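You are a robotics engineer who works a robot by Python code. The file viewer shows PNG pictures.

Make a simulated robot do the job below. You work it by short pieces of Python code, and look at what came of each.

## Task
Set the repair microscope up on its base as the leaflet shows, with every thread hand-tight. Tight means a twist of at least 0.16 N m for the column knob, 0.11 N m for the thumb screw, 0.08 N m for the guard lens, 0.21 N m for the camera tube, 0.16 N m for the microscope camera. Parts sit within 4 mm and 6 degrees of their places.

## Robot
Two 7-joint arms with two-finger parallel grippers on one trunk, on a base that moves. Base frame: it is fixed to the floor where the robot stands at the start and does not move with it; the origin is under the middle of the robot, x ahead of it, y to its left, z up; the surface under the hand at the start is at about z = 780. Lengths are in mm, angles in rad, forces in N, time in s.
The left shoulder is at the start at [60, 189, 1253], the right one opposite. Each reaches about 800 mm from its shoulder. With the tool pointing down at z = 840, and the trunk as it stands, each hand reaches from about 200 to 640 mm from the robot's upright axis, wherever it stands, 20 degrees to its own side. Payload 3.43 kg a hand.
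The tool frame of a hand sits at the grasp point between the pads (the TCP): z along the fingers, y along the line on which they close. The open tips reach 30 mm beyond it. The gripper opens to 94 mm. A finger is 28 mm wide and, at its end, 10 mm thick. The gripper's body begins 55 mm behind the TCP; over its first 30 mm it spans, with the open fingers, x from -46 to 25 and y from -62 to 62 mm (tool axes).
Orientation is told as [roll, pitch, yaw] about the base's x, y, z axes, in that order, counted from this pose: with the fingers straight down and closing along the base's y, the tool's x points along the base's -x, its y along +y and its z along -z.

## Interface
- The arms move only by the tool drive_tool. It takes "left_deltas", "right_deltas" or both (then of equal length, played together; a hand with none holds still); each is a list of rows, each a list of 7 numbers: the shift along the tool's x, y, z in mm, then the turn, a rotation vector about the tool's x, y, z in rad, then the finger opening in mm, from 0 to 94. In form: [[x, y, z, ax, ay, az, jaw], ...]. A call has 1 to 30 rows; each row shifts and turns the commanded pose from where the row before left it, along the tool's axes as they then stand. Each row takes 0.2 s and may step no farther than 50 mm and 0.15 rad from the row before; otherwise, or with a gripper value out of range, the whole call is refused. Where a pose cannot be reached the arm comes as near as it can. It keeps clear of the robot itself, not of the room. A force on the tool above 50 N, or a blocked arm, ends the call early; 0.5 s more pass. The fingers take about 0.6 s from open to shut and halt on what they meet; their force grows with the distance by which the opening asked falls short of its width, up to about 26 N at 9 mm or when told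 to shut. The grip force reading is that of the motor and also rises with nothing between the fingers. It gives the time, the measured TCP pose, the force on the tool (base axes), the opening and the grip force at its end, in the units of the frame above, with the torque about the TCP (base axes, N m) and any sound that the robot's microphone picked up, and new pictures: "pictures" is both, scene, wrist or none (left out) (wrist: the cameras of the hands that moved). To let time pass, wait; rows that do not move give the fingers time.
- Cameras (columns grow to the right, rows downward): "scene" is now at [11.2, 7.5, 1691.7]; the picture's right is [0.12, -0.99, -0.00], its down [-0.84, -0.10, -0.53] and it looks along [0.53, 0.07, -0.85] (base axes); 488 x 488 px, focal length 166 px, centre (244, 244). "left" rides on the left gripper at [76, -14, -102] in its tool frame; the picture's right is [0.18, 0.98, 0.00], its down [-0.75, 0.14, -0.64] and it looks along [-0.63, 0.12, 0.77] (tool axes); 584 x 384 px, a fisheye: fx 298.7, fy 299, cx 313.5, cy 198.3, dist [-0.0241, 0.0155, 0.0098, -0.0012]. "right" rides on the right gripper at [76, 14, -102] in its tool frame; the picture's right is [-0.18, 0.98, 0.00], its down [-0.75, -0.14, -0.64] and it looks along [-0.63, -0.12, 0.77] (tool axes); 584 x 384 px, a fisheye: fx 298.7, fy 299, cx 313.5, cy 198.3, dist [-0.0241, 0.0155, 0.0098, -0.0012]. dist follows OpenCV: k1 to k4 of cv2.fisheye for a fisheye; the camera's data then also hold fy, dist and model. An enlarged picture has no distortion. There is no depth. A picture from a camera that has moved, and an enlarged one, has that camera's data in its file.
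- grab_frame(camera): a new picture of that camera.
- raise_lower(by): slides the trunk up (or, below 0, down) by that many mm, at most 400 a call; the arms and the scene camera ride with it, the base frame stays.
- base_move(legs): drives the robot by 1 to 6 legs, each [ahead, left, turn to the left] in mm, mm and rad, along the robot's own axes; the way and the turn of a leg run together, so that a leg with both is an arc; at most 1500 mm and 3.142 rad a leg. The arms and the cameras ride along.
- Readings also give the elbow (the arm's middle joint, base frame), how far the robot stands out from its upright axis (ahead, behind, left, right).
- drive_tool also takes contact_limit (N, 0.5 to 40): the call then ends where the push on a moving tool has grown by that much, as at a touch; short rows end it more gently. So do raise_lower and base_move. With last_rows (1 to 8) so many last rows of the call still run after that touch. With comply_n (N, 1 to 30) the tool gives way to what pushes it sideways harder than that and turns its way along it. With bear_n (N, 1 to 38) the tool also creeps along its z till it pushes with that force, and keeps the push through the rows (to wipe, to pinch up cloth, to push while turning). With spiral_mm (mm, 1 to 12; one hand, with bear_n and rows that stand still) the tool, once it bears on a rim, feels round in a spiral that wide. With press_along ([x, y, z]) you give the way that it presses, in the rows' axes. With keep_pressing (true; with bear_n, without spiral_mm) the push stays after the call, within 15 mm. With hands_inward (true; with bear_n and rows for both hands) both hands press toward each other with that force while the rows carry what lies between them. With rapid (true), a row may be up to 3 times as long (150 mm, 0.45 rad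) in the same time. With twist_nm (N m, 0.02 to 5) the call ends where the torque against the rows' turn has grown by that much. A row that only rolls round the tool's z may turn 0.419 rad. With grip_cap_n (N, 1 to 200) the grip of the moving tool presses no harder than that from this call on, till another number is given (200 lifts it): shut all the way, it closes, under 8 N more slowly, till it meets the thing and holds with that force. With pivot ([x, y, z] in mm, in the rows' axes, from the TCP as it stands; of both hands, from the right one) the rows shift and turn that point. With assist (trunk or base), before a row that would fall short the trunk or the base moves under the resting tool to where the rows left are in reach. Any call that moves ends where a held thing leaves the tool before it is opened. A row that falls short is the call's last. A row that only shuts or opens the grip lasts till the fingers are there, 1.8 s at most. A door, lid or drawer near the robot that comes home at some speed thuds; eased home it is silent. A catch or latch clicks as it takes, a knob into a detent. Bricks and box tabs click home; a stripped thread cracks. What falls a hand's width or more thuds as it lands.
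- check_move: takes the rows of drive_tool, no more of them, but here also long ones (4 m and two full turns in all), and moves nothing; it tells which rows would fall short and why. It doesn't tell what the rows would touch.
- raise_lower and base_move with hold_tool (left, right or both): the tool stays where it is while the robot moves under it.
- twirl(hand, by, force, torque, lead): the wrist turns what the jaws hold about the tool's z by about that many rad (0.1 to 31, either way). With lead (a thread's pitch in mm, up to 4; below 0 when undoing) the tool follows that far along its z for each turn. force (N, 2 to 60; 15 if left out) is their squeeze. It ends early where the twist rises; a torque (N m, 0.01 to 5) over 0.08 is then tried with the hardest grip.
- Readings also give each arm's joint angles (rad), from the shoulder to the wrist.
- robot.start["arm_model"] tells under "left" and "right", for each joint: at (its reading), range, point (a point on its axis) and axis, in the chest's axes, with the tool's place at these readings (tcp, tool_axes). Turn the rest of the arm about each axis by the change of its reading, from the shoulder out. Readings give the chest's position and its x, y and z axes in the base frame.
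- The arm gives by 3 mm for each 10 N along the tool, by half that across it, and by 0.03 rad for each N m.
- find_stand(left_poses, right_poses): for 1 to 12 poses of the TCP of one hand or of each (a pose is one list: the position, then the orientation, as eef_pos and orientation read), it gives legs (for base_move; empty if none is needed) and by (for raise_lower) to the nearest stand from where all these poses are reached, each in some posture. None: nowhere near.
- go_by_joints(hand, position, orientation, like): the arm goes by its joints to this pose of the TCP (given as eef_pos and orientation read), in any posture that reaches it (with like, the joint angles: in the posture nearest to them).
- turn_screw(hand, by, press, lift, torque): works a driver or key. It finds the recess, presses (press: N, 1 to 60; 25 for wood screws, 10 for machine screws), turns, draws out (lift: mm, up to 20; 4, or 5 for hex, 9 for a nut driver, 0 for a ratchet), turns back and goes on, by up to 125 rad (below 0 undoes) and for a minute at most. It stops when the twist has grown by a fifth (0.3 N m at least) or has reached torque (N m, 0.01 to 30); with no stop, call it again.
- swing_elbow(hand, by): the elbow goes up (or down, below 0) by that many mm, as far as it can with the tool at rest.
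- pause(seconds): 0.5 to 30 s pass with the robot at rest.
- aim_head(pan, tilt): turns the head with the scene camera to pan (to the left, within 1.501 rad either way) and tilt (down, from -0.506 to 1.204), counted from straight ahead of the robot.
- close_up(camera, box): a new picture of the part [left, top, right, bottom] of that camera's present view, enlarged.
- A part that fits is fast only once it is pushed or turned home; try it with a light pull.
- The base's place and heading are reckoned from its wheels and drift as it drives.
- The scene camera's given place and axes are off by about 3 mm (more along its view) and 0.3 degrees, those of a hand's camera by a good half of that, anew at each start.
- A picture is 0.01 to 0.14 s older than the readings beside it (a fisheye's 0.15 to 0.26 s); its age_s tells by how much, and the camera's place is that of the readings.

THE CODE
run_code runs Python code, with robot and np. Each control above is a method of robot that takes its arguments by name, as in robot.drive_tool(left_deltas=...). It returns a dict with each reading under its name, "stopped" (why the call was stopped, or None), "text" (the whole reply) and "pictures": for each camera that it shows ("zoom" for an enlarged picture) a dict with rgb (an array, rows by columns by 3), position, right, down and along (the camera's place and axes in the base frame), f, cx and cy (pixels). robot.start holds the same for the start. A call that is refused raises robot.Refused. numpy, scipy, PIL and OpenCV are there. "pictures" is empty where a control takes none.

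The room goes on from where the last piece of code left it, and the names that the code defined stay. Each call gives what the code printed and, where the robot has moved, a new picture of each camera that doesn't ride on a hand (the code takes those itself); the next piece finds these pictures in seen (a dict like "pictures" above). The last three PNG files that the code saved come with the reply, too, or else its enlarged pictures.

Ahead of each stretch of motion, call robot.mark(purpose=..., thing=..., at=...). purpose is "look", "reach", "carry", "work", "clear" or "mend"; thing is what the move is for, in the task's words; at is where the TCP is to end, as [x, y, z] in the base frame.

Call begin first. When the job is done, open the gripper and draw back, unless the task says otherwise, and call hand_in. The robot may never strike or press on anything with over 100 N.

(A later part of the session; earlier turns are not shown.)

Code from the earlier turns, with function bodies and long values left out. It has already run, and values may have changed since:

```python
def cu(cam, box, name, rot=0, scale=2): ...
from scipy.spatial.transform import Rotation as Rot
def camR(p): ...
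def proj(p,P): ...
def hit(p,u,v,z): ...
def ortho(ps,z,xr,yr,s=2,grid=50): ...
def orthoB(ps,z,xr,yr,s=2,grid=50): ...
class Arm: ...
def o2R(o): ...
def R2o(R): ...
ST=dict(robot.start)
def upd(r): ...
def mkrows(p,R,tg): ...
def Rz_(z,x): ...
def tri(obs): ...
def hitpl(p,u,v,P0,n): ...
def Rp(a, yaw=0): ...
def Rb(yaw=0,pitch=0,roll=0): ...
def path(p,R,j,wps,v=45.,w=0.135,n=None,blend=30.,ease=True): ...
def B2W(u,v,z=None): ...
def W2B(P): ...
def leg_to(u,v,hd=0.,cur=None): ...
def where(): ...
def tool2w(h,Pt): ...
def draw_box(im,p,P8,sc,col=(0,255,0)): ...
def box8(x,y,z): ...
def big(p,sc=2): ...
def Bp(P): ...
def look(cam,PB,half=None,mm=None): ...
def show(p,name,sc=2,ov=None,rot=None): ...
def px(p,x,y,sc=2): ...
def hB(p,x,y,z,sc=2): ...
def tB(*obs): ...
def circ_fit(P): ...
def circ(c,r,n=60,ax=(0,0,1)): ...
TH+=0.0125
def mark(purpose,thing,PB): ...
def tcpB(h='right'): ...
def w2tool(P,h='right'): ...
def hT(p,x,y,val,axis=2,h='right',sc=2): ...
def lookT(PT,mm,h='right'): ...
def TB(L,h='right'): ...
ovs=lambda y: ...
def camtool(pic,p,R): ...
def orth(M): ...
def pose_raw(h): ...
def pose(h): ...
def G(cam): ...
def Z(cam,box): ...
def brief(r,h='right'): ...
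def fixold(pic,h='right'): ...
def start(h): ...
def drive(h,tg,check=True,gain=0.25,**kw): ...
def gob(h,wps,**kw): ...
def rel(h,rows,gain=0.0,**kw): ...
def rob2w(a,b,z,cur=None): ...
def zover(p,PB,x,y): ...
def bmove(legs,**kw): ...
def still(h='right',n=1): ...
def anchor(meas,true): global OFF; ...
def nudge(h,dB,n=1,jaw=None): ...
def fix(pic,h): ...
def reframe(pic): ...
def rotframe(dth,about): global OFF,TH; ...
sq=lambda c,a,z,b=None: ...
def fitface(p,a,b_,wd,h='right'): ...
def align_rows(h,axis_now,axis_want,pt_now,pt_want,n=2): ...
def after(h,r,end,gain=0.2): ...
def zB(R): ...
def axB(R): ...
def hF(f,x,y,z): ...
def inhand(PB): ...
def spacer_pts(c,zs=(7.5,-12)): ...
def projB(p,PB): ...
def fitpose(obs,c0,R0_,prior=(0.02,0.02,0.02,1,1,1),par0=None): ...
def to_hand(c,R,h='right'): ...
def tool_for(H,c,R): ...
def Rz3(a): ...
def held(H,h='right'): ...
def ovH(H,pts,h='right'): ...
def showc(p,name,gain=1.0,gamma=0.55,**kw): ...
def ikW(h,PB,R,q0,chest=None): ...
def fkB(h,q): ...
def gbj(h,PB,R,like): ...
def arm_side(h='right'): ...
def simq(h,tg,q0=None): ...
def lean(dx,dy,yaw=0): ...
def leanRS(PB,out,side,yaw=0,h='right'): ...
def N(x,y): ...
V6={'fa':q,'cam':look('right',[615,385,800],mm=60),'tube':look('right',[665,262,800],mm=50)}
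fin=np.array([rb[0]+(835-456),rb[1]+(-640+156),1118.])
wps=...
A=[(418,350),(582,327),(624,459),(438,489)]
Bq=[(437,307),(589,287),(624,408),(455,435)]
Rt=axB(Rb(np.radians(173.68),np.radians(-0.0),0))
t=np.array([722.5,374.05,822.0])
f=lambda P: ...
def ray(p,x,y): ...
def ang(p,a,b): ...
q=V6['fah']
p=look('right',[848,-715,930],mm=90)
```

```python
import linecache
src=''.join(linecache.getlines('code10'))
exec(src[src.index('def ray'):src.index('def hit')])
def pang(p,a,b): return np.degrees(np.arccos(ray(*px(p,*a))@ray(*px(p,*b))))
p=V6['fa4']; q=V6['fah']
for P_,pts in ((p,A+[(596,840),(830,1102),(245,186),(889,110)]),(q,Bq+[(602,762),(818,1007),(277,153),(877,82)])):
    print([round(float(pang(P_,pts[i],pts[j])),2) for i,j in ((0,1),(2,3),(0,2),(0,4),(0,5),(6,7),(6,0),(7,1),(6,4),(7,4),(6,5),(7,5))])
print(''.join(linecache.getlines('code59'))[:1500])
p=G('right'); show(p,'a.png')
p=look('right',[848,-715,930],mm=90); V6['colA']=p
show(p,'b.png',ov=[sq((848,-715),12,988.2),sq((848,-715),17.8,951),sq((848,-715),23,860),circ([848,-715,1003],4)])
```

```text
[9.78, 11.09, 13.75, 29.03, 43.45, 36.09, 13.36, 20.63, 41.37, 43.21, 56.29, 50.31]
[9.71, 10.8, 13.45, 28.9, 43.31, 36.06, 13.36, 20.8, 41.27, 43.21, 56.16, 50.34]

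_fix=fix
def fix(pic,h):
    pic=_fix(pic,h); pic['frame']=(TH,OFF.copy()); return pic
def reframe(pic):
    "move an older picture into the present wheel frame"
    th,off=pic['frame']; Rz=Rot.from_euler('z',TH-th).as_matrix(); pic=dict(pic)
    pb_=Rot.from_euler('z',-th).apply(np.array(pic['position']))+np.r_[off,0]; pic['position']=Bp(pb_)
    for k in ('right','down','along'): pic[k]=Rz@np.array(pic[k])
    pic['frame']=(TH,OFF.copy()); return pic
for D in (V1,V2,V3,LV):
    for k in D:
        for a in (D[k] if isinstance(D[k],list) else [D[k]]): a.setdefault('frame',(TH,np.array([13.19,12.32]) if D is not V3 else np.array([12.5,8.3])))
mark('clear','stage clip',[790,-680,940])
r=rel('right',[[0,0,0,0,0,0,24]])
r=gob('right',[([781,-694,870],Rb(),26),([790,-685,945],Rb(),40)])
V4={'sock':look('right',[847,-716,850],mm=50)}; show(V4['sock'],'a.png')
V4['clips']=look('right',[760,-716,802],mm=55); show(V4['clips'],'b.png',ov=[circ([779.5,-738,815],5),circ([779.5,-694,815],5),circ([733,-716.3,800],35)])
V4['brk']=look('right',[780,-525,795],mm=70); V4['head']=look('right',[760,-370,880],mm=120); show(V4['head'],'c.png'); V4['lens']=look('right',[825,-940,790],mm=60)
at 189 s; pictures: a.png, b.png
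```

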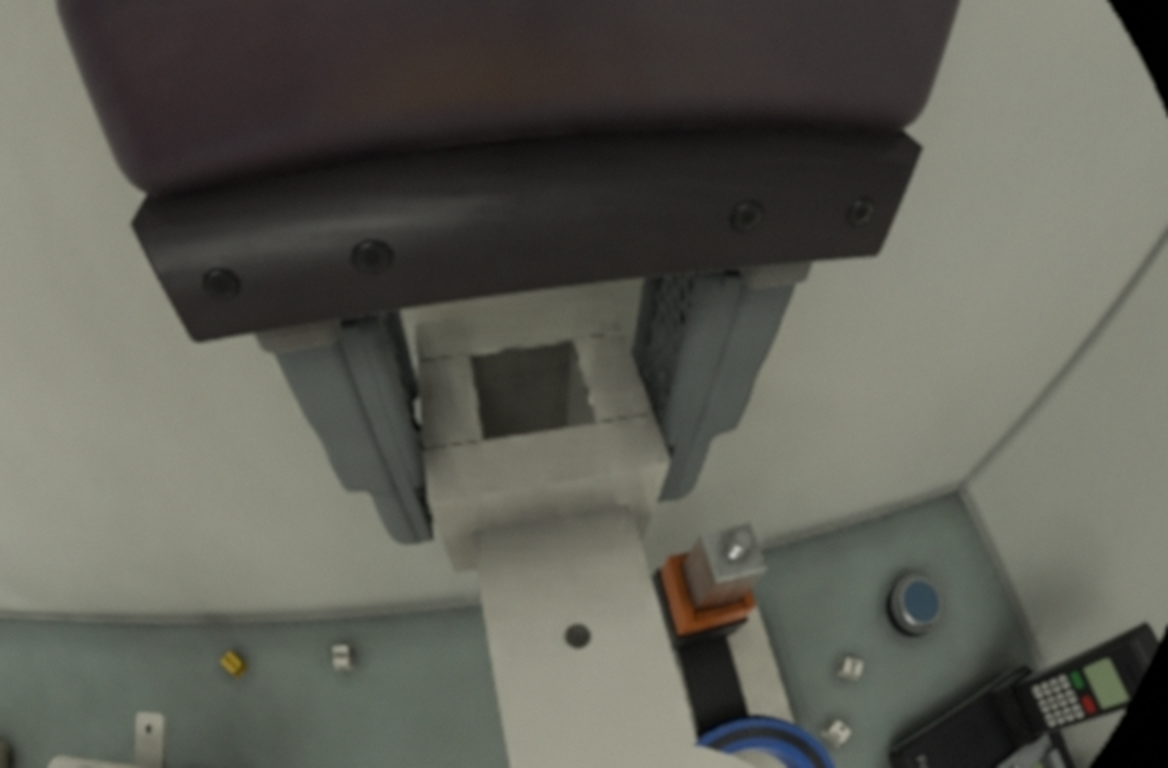

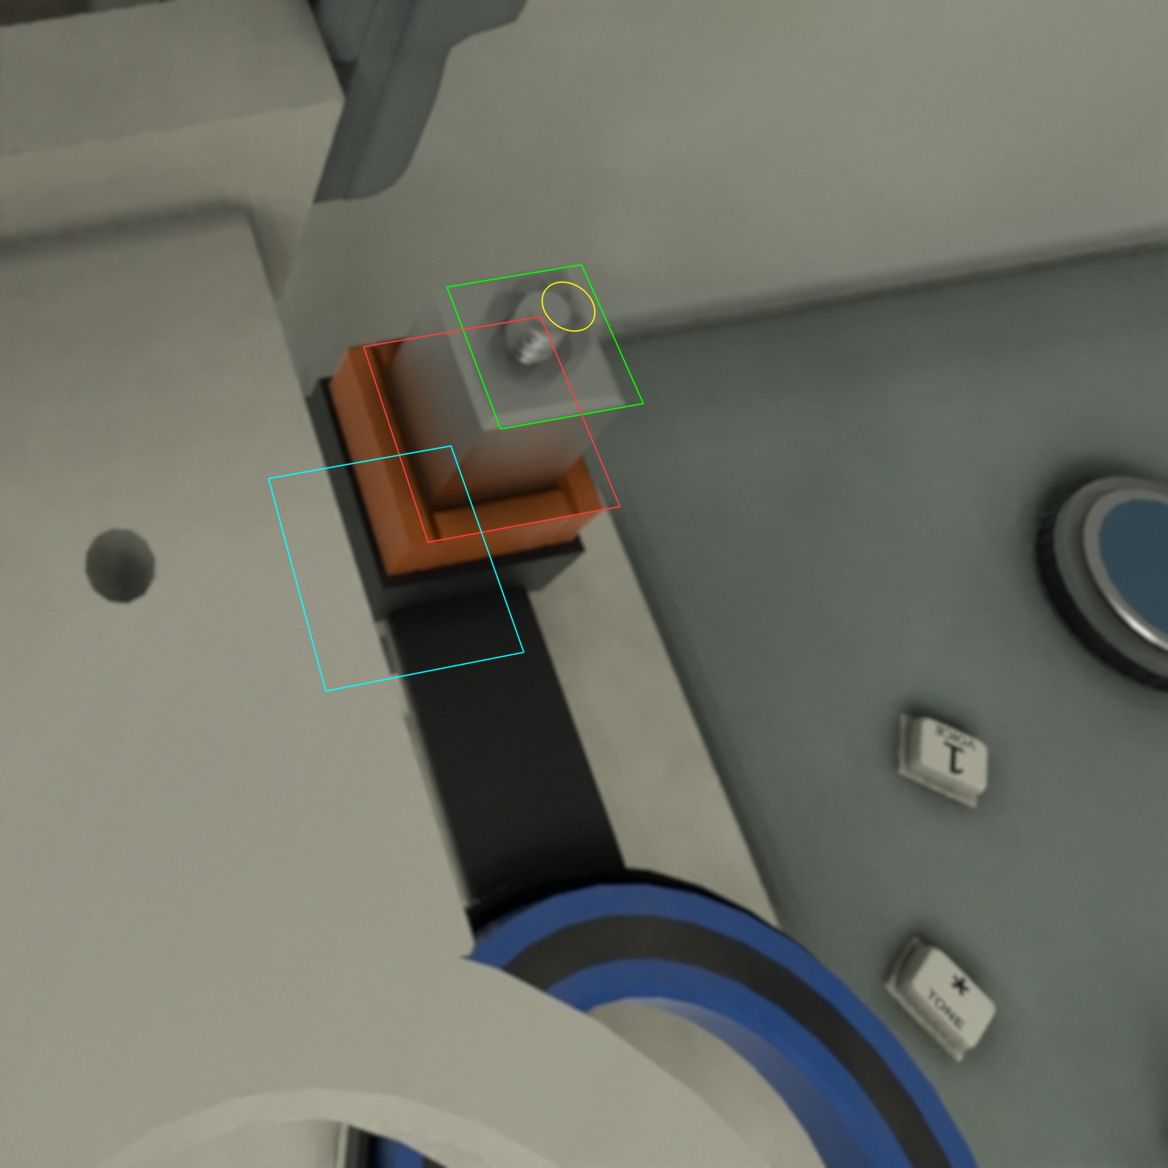

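```python
p=look('right',[845,-712,965],mm=42); V6['colB']=p
showc(p,'a.png')
V6['lens']=look('right',[828,-940,790],mm=50); showc(V6['lens'],'b.png')
```

```text
at 189 s; pictures: a.png, b.png
```

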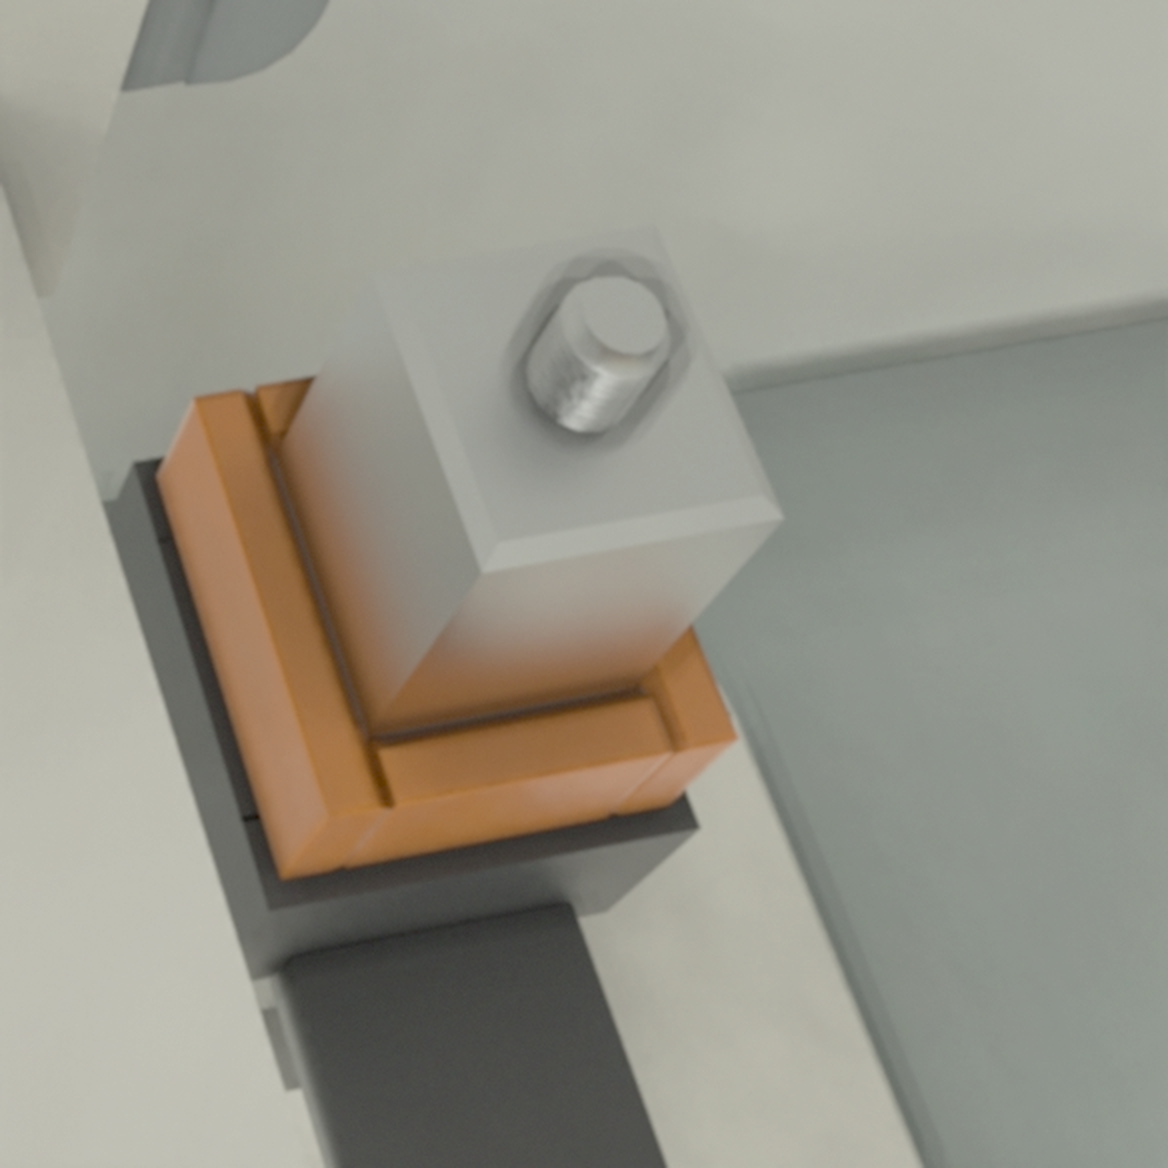

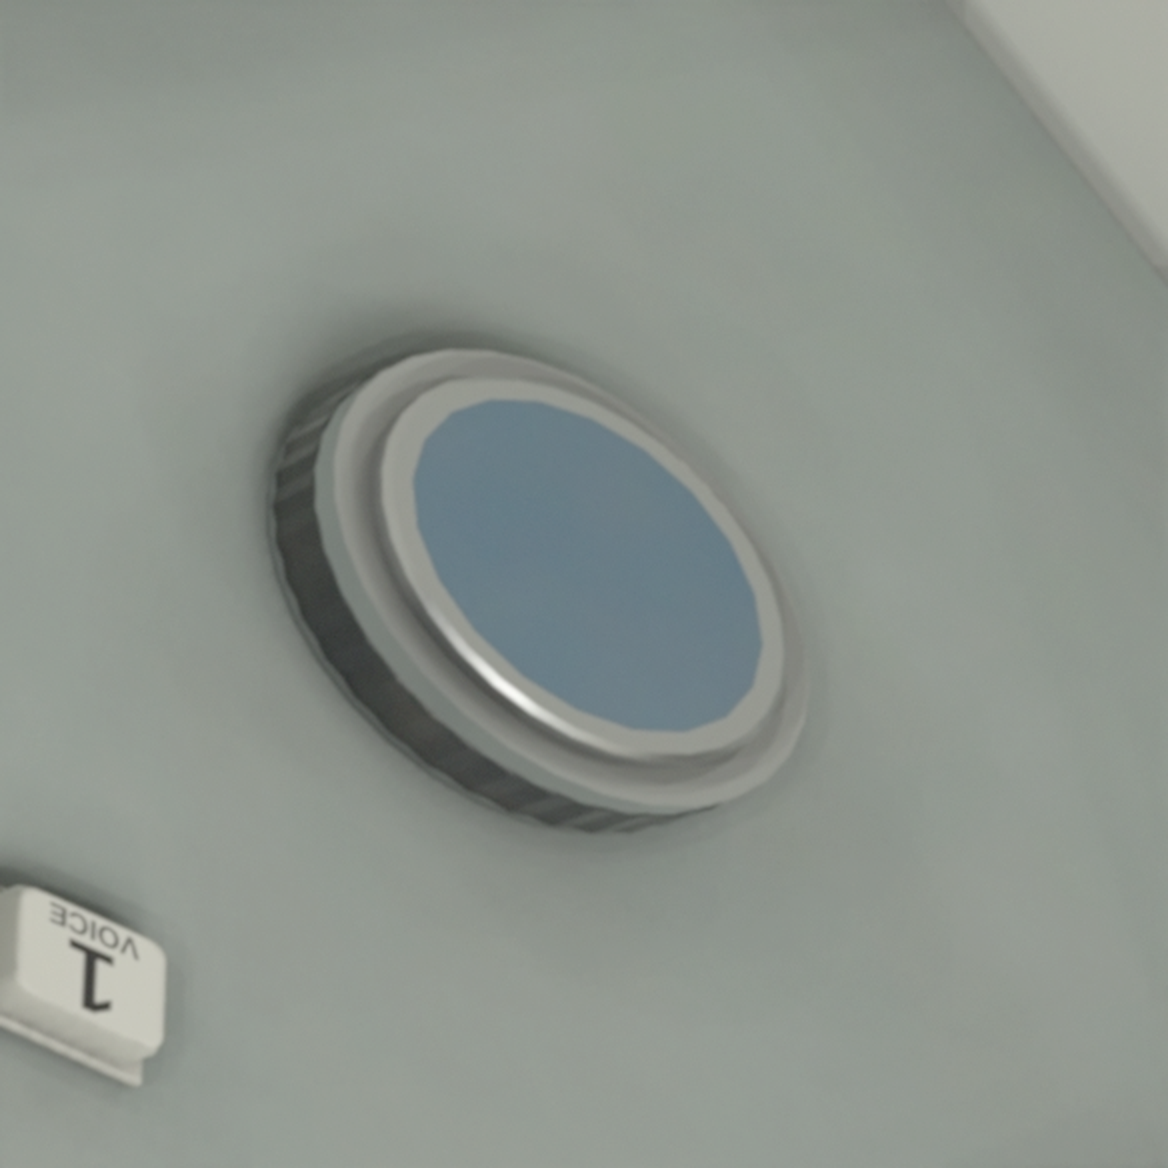

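```python
p=V6['colB']
for nm,z,pts in (('col',988.2,[(374,278),(484,571),(783,516)]),('spacer',951,[(197,400),(333,815),(736,738)]),('brk',930.5,[(137,462),(272,907),(698,826)])):
    for dz in (-2,0,2):
        P_=np.array([hB(p,*a,z+dz) for a in pts]); print(nm,z+dz,(P_[0]+P_[2])/2,round(np.linalg.norm(P_[0]-P_[1]),2),round(np.linalg.norm(P_[2]-P_[1]),2),np.degrees(np.arctan2(*(P_[0]-P_[1])[[1,0]])).round(1),np.degrees(np.arctan2(*(P_[2]-P_[1])[[0,1]]*[1,-1])).round(1))
for z in (999,1001,1003,1005): print(hB(p,624,314,z))
p=V6['colA']
print([hB(p,*a,909) for a in [(525,591),(574,722),(625,866)]],[hB(p,*a,909) for a in [(392,618),(472,900)]])
print([hB(p,*a,798) for a in [(600,500),(690,712),(778,920)]])
```

```text
col 986.2 [ 848.7  -713.03  986.2 ] 23.53 23.92 0.3 0.3
col 988.2 [ 848.02 -712.2   988.2 ] 23.33 23.72 0.3 0.3
col 990.2 [ 847.34 -711.36  990.2 ] 23.12 23.51 0.3 0.3
spacer 949 [ 848.66 -712.71  949.  ] 35.82 35.52 0.3 0.3
spacer 951 [ 848.08 -711.99  951.  ] 35.56 35.26 0.3 0.3
spacer 953 [ 847.49 -711.27  953.  ] 35.29 34.99 0.3 0.3
brk 928.5 [ 848.96 -713.05  928.5 ] 40.01 39.56 -0.1 0.1
brk 930.5 [ 848.42 -712.38  930.5 ] 39.74 39.29 -0.1 0.1
brk 932.5 [ 847.87 -711.71  932.5 ] 39.46 39.02 -0.1 0.1
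[ 849.55 -713.82  999.  ]
[ 848.83 -712.93 1001.  ]
[ 848.1  -712.04 1003.  ]
[ 847.37 -711.15 1005.  ]
[array([ 827.79, -725.78,  909.  ]), array([ 804.68, -726.07,  909.  ]), array([ 781.96, -725.85,  909.  ])] [array([ 827.52, -698.19,  909.  ]), array([ 781.79, -697.2 ,  909.  ])]
[array([ 867.37, -794.92,  798.  ]), array([ 814.37, -795.79,  798.  ]), array([ 770.3 , -796.44,  798.  ])]
at 189 s; pictures: none, as the robot has not moved
```

```python
anchor((848.1,-712.1),(848,-715)); rotframe(np.radians(0.2),(848,-715))
tgt=np.array([848-6.4,-715.3,1037.])
mark('carry','focus arm',[tgt[0],tgt[1],993])
r=gob('right',[([tgt[0],-708,1075],Rb(),0),([tgt[0],tgt[1],1056],Rb(),0),(tgt,Rb(),0)],v=25,blend=15)
p=lookT([0,0,20],55); show(p,'a.png',ov=[sq((848,-715),12,988.2),sq((848,-715),17.8,951),circ([848,-715,1003],4),circ([733,-715,922.7],46),circ([733,-715,922.7],31)])
p=G('right'); show(p,'b.png',ov=[sq((848,-715),12,988.2),sq((848,-715),17.8,951),sq((848,-715),23,860)])
```

```text
OFF [16.14 11.72]
t=191.1 right B=[ 840.83 -715.3  1036.8 ] eul=[-0.06  0.11 -0.22] F=[ 0.75 -0.27 -4.1 ] T=[-0.01 -0.14  0.01] w=54.4 g=25.6 q=[ 0.87  1.23 -0.1   1.4  -0.01  0.61 -0.85] chest=1353.3 stopped=None
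    stops so far : 1
at 191 s; pictures: scene, a.png, b.png
```

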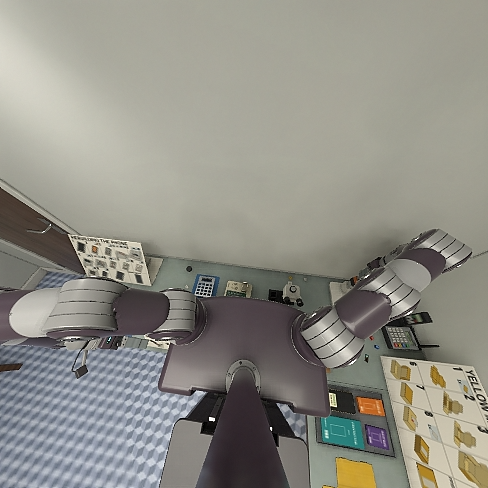

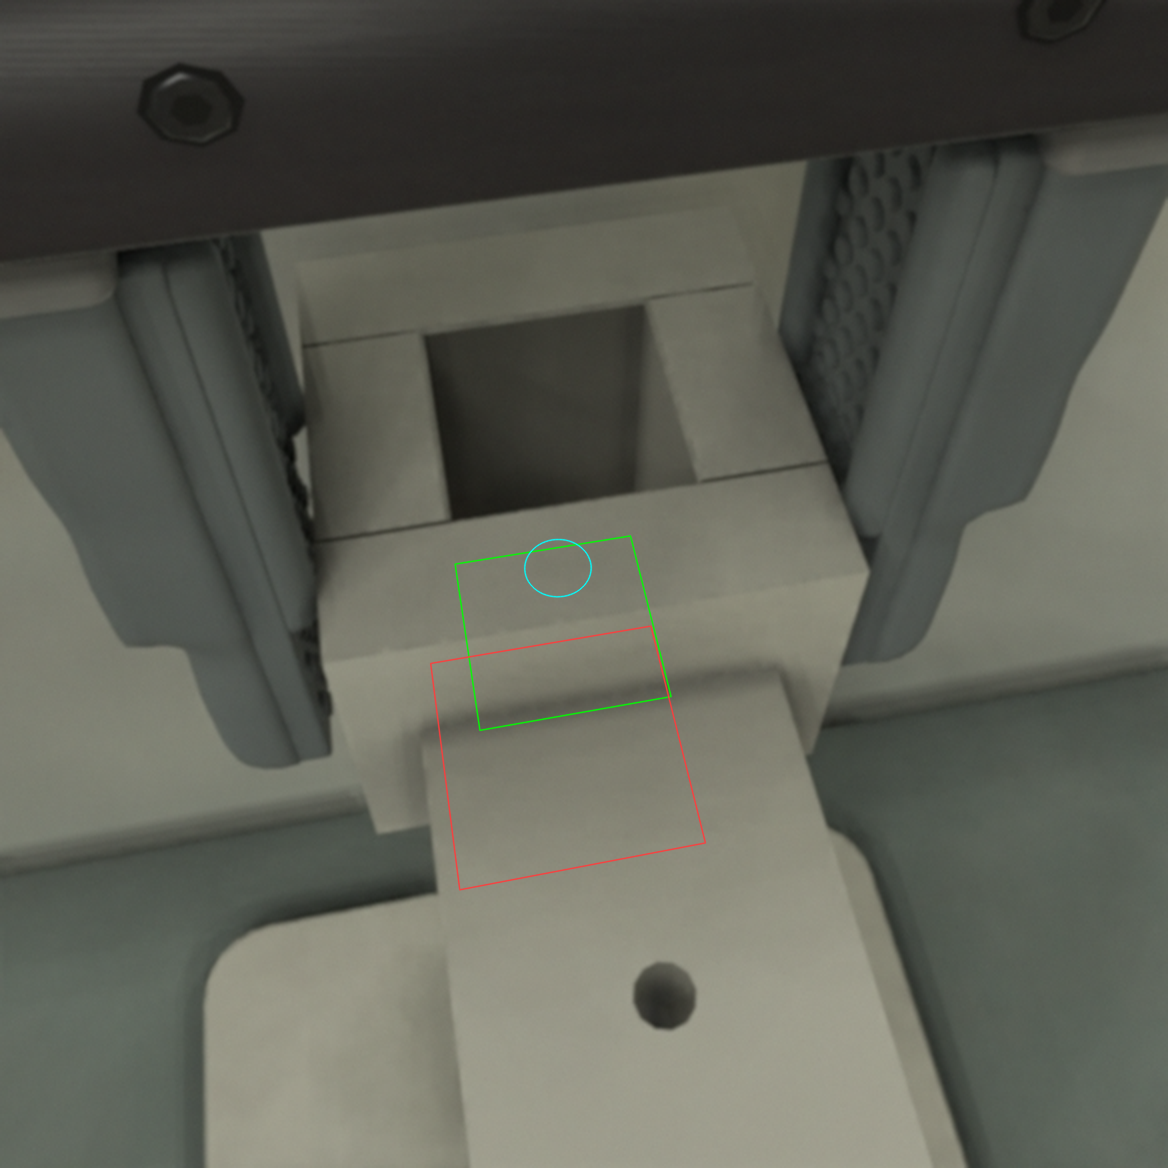

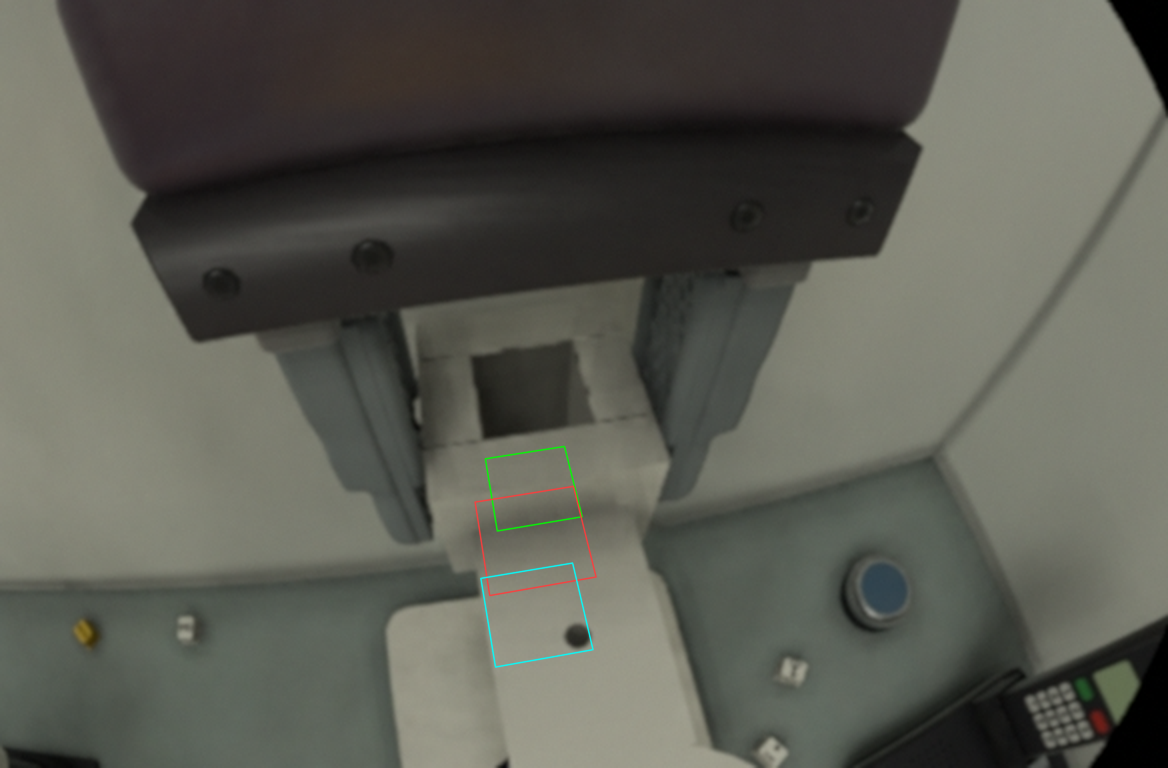

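```python
V6['lens2']=look('right',[828,-940,790],mm=50)
r=rel('right',[[-0.3,0,3,0,0,0,0]]*2+[[0,0,3,0,0,0,0]]*2+[[0,0,5,0,0,0,0]]*7,comply_n=1.5,contact_limit=12)
p=lookT([0,0,20],55); show(p,'a.png')
```

```text
t=193.7 right B=[ 841.3  -713.67  993.  ] eul=[ 0.06 -0.34 -0.11] F=[0.05 1.04 2.9 ] T=[ 0.07 -0.25  0.03] w=54.4 g=26.2 q=[ 0.87  1.34 -0.08  1.31  0.01  0.57 -0.87] chest=1353.9 stopped=None
    stops so far : 1
at 194 s; pictures: scene, a.png
```

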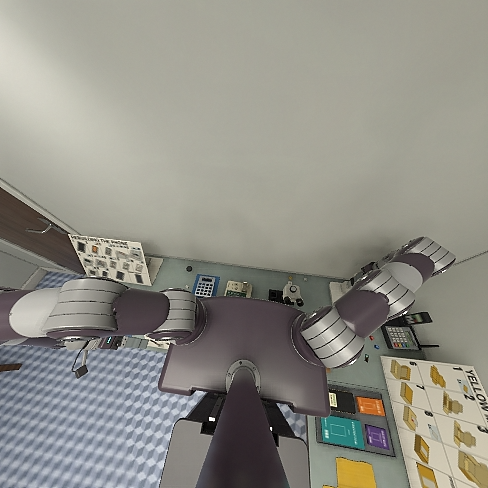

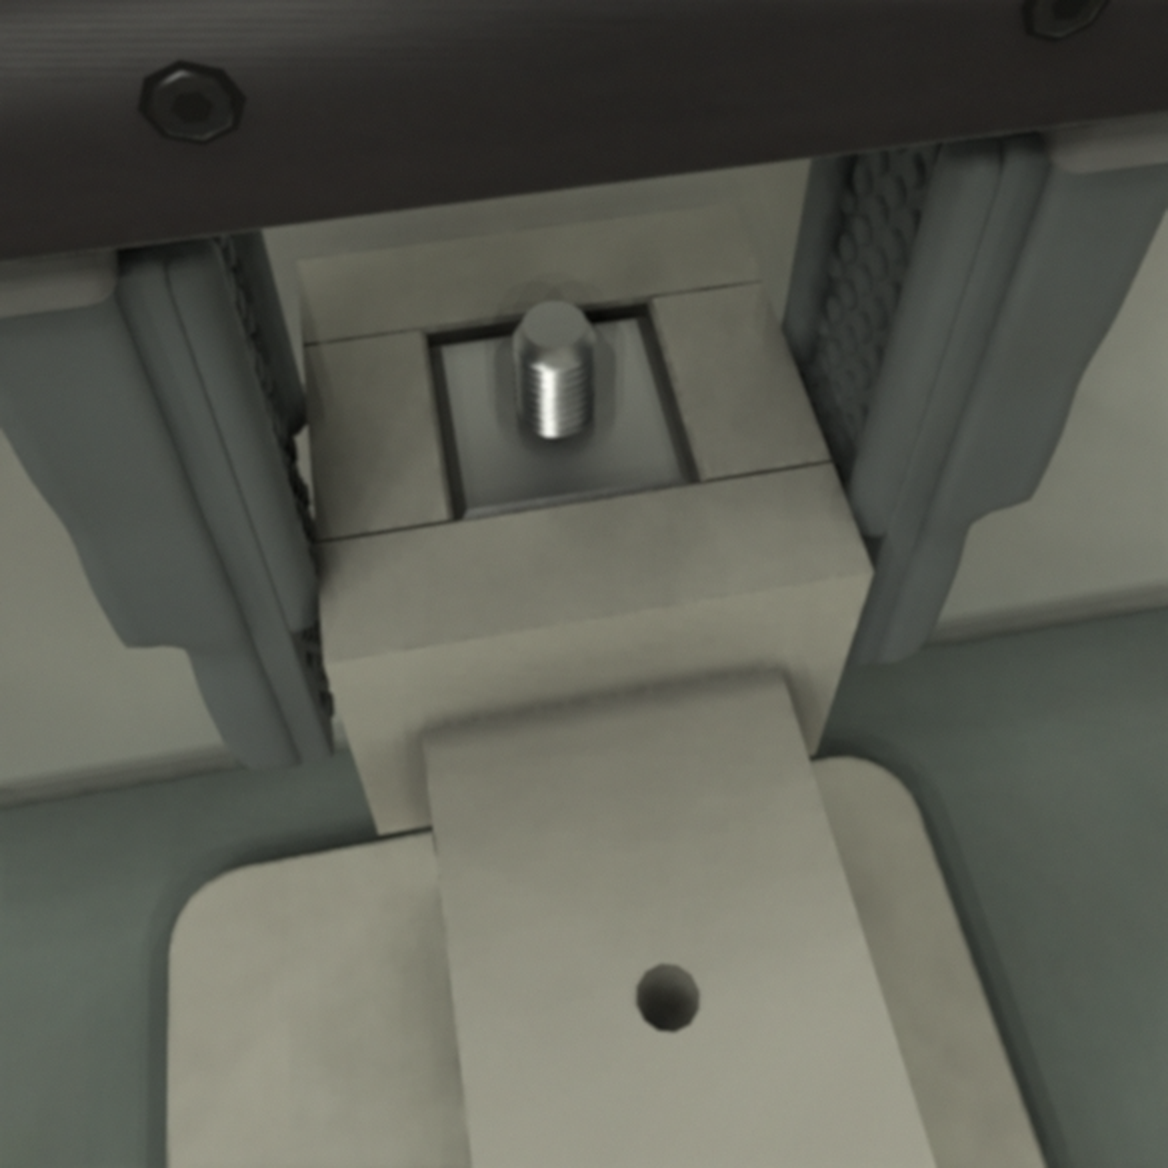

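```python
V7={'seat':p}
print('screw hole',hB(p,668,997,973.2),'stud',hB(p,555,326,1003),[hB(p,*a,991.3) for a in [(424,333),(653,298),(706,480),(454,519)]])
mark('clear','focus arm',[838,-700,1075])
r=rel('right',[[0,0,-0.7,0,0,0,72]])
x,y,h=ST['robot x, y, heading']; rb=W2B(np.array([x,y,0])); hd=h-TH
hov=rb+Rot.from_euler('z',hd).apply([378,92,965]); print(hov)
t0=tcpB()
wps=[(t0+[0,0,60],Rb(),72),([825,-620,1085],Rb(),66),([822,-300,1040],Rb(hd),60),(hov,Rb(hd),58)]
mark('reach','column knob',[848,262,825])
r=gob('right',wps,blend=40)
r=bmove([leg_to(440,170)]); print(tcpB())
p=G('right'); show(p,'a.png')
p=look('right',[848,262,795],mm=45); V7['ck']=p; showc(p,'b.png')
```

```text
screw hole [ 795.29 -713.84  973.2 ] stud [ 847.46 -713.61 1003.  ] [array([ 859.55, -701.44,  991.3 ]), array([ 859.97, -726.36,  991.3 ]), array([ 835.48, -726.08,  991.3 ]), array([ 835.56, -701.64,  991.3 ])]
t=194.6 right B=[ 842.86 -714.97  990.4 ] eul=[ 0.06 -0.29 -0.11] F=[-0.24  0.51 -0.9 ] T=[0.01 0.01 0.01] w=72.2 g=0.1 q=[ 0.87  1.34 -0.08  1.31  0.01  0.57 -0.87] chest=1353.8 stopped=None
    stops so far : 1
[832.77 -57.49 965.  ]
t=199.2 right B=[833.89 -56.92 962.5 ] eul=[0.23 0.34 1.04] F=[ 1.14 -0.09  0.3 ] T=[-0.01 -0.01  0.  ] w=58.9 g=0.0 q=[-0.72  1.27 -0.02  1.61  0.03  0.28  0.69] chest=1354.1 stopped=None
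    stops so far : 1
t 202.0 stopped None robot at [441.38 165.43] heading -0.17
[818.49 262.28 962.7 ]
at 202 s; pictures: scene, a.png, b.png
```

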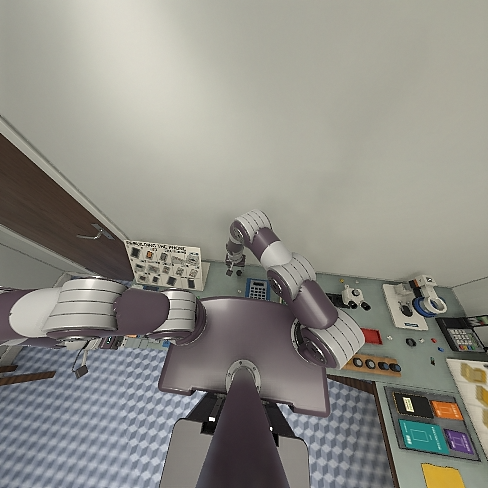

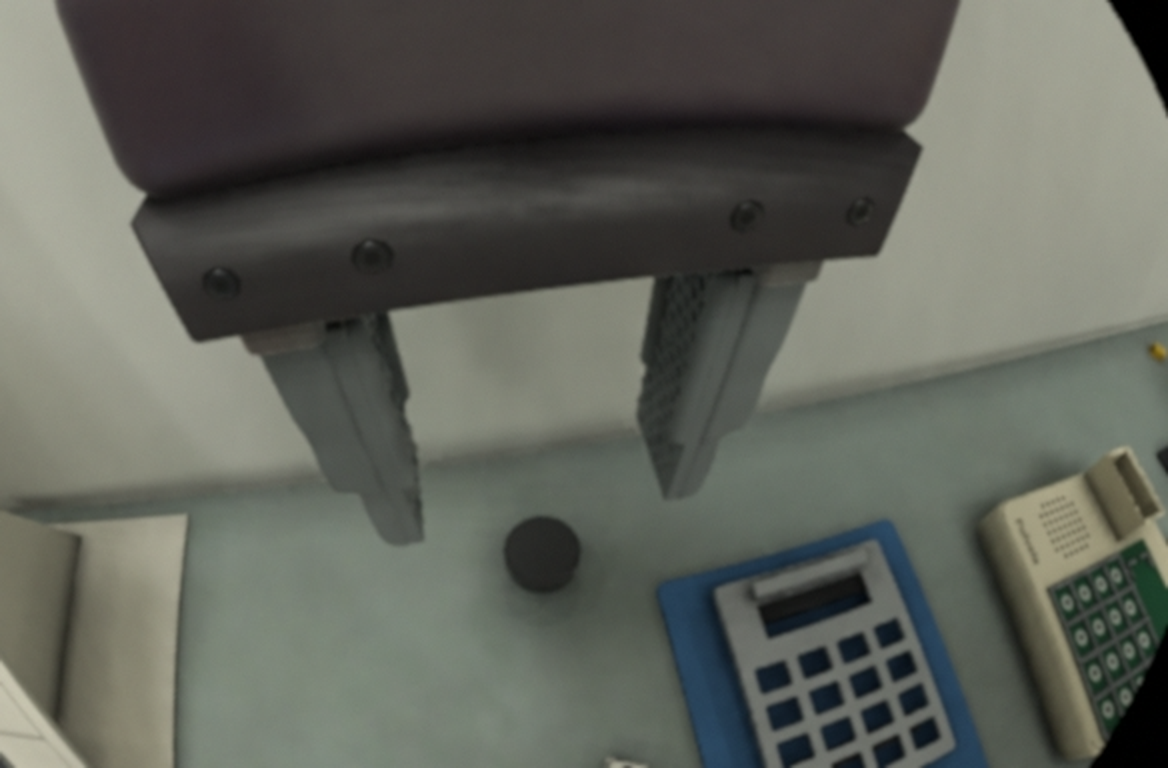

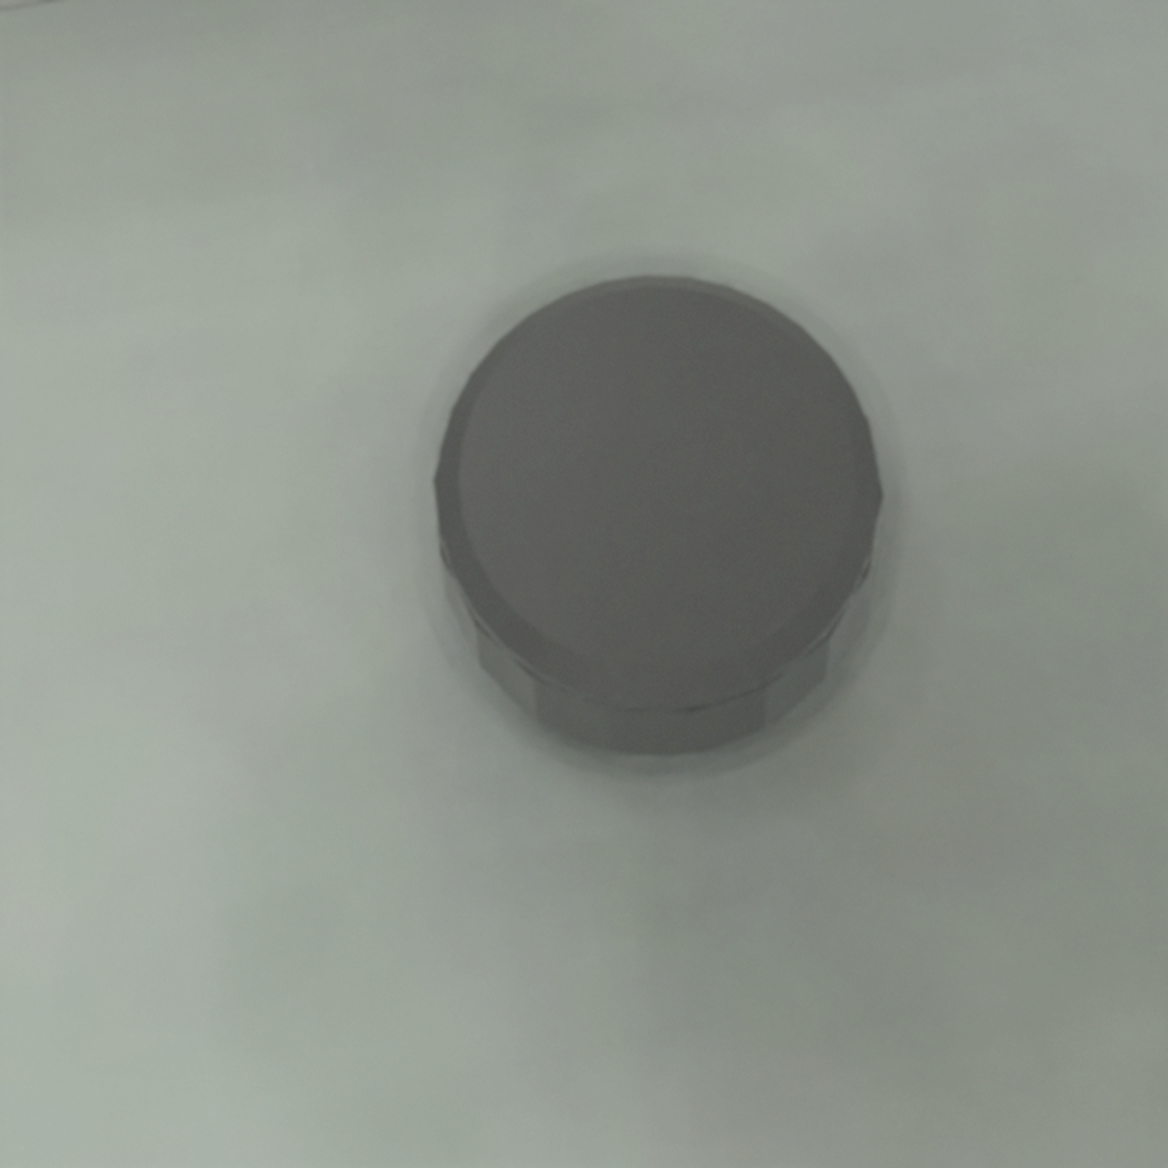

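```python
p=V7['ck']
print(circ_fit([hB(p,*a,780.5) for a in [(480,668),(538,722),(606,751),(692,752),(764,726),(827,673)]]))
for z in (800,804,808,812):
    print(z,circ_fit([hB(p,*a,z) for a in [(459,480),(500,612),(660,680),(810,606),(858,478),(790,335),(660,288),(530,330)]]),circ_fit([hB(p,*a,z-2) for a in [(434,482),(477,612),(660,707),(832,625),(882,494),(866,417),(456,405)]]))
s=look('scene',[848,257,795],mm=60); showc(s,'a.png')
try:
    l=look('left',[848,257,795],mm=60); showc(l,'b.png')
except Exception as e: print(e)
print(W2B(hit(*px(G('right'),560,448),780.5)))
```

```text
(array([854.95, 254.73]), np.float64(19.034125124309224), np.float64(0.07240892755654826))
800 (array([852.28, 255.07]), np.float64(16.761018731920313), np.float64(0.37407629416115995)) (array([852.53, 254.86]), np.float64(18.553542181700646), np.float64(0.20431814666266845))
804 (array([850.64, 255.37]), np.float64(16.50865604761081), np.float64(0.36844400537244937)) (array([850.9 , 255.16]), np.float64(18.276277644776815), np.float64(0.20126481185842948))
808 (array([849.  , 255.67]), np.float64(16.256293363301634), np.float64(0.36281171658437117)) (array([849.27, 255.46]), np.float64(17.999013107860264), np.float64(0.19821147704328013))
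812 (array([847.37, 255.97]), np.float64(16.003930678987114), np.float64(0.35717942779742273)) (array([847.64, 255.76]), np.float64(17.72174857092916), np.float64(0.19515814224804018))
[918.93 232.28 780.5 ]
at 202 s; pictures: a.png, b.png
```

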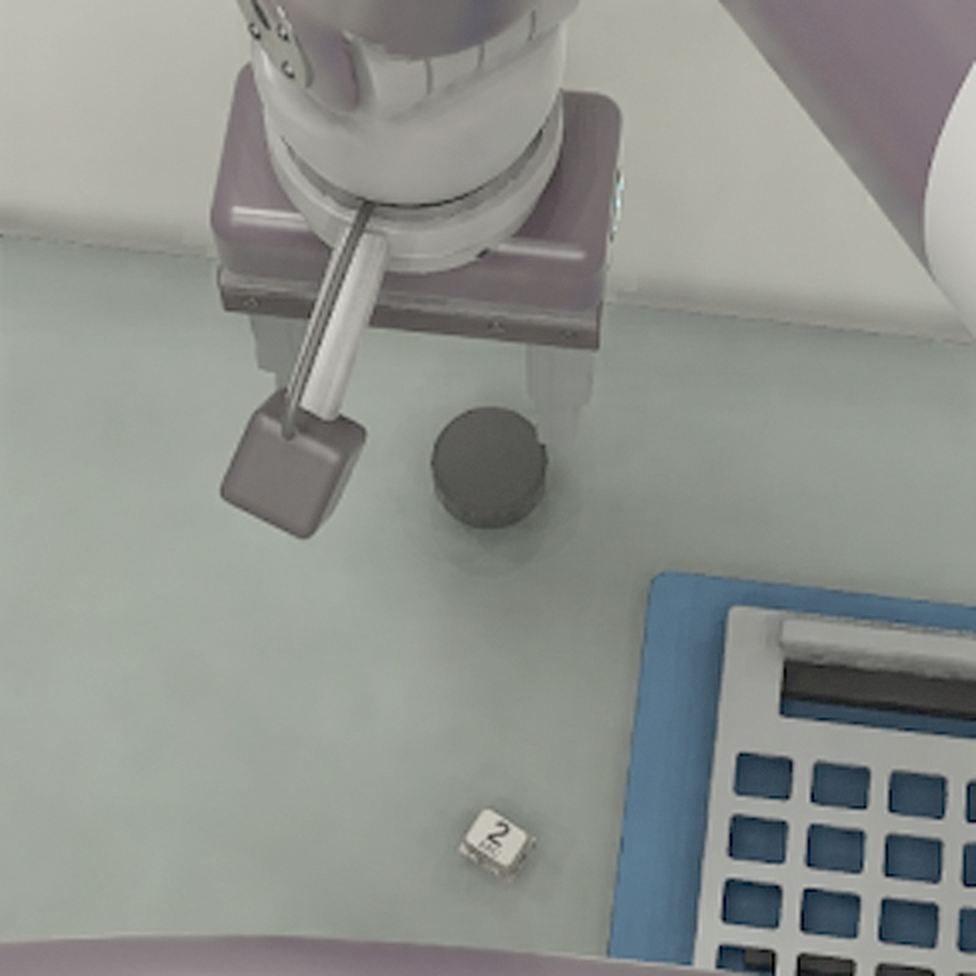

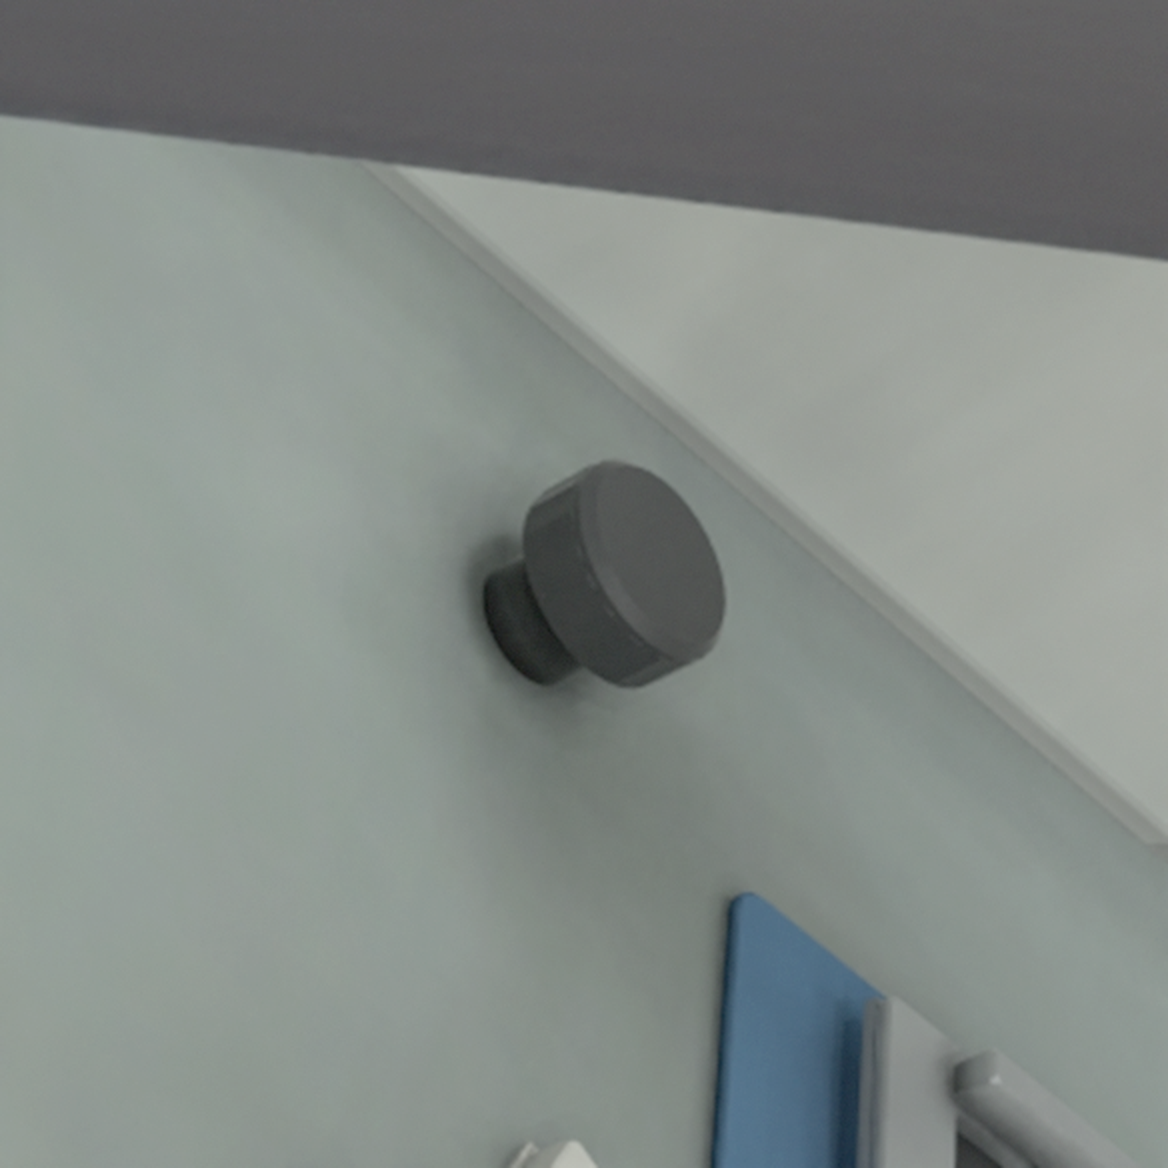

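```python
V7['ckL']=l
X,e=tB((p,659,483),(l,660,562)); print(X,e)
print('hub',circ_fit([hB(l,*a,780.5) for a in [(486,585),(485,608),(496,640),(520,671),(546,684)]]))
for z in (806,808,810,812): print(z,hB(l,660,562,z))
for z in (792,794,796,798): print('cap bottom',z,circ_fit([hB(l,*a,z) for a in [(526,520),(524,555),(541,605),(570,648),(602,678),(632,686)]]))
c=X
showc(l,'a.png',ov=[circ([c[0],c[1],c[2]],16.2),circ([c[0],c[1],c[2]-2],18),circ([c[0],c[1],c[2]-14],18),circ([c[0],c[1],780.5],11)])
```

```text
[847.69 256.32 811.13] [array([3.8, 3. ]), array([-0.5, -2.3])]
hub (array([852.94, 254.63]), np.float64(10.581679664845423), np.float64(0.028687793169696718))
806 [855.68 251.15 806.  ]
808 [852.86 253.3  808.  ]
810 [850.04 255.44 810.  ]
812 [847.23 257.59 812.  ]
cap bottom 792 (array([857.8 , 251.14]), np.float64(17.915786496956102), np.float64(0.268353221191564))
cap bottom 794 (array([855.07, 253.21]), np.float64(17.820151606555907), np.float64(0.26692074537392685))
cap bottom 796 (array([852.35, 255.28]), np.float64(17.724516716219956), np.float64(0.2654882695692464))
cap bottom 798 (array([849.62, 257.34]), np.float64(17.628881825877897), np.float64(0.26405579375543553))
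at 202 s; pictures: a.png
```

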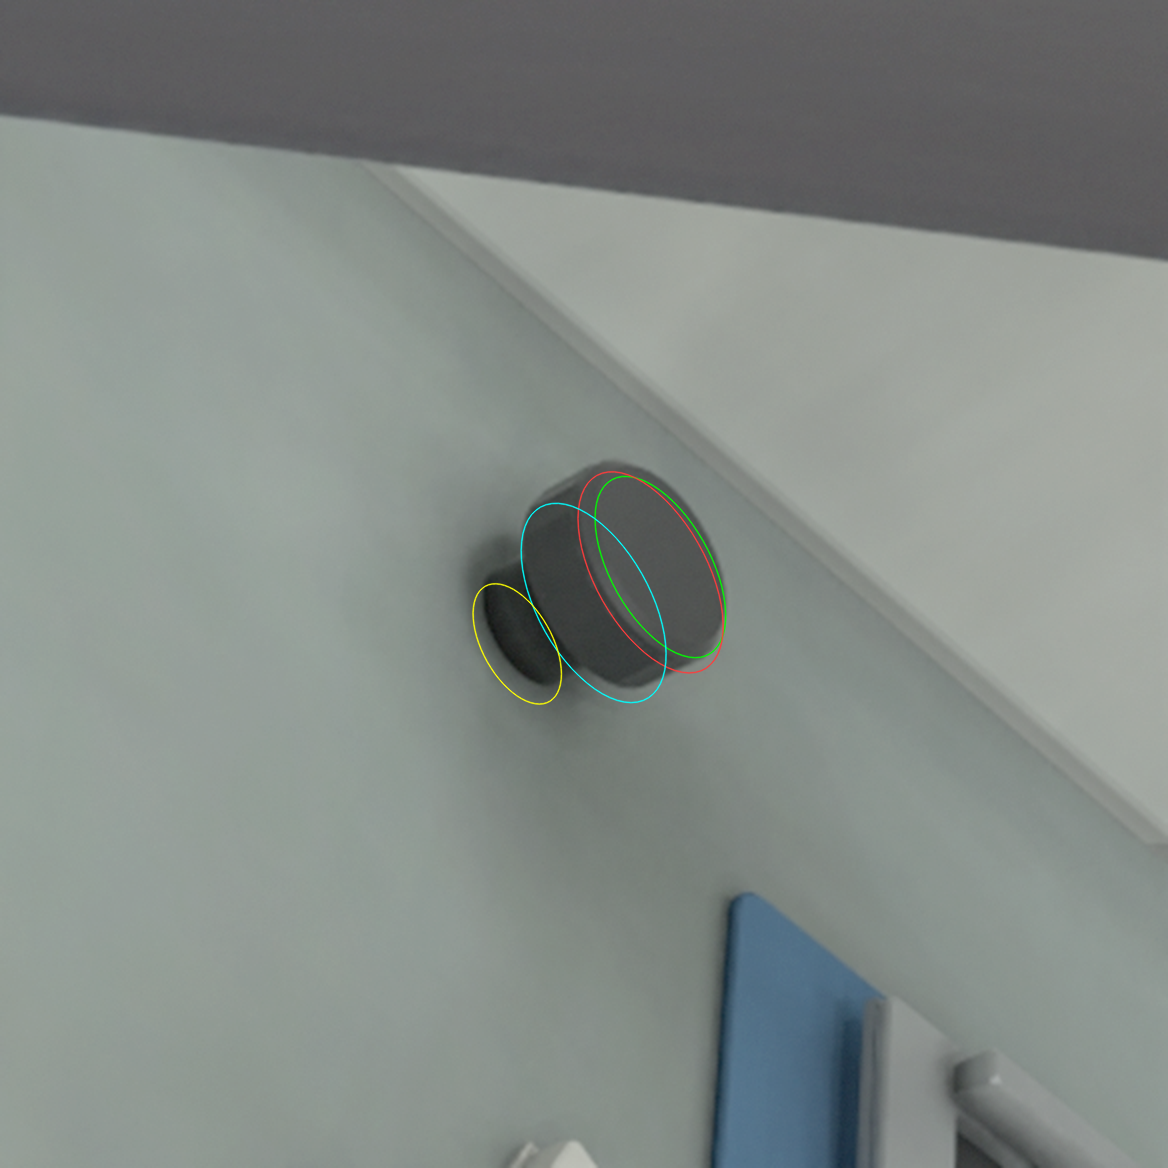

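```python
CK=np.array([848.8,255.7,808.5])
mark('reach','column knob',[848.8,255.7,821])
r=gob('right',[([847,256,885],Rb(),52),([848.8,255.7,850],Rb(),52)])
p=look('right',CK,mm=30); V7['ck2']=p; showc(p,'a.png',ov=[circ(CK,16.2),circ(CK-[0,0,2],18),circ(CK-[0,0,13],18)])
```

```text
t=203.5 right B=[849.32 253.98 850.3 ] eul=[0.06 0.17 0.18] F=[ 0.12 -0.26 -0.1 ] T=[ 0.03 -0.    0.01] w=51.4 g=0.0 q=[-0.67  1.66 -0.05  1.17  0.    0.35  0.66] chest=1353.4 stopped=None
    stops so far : 1
at 203 s; pictures: scene, a.png
```

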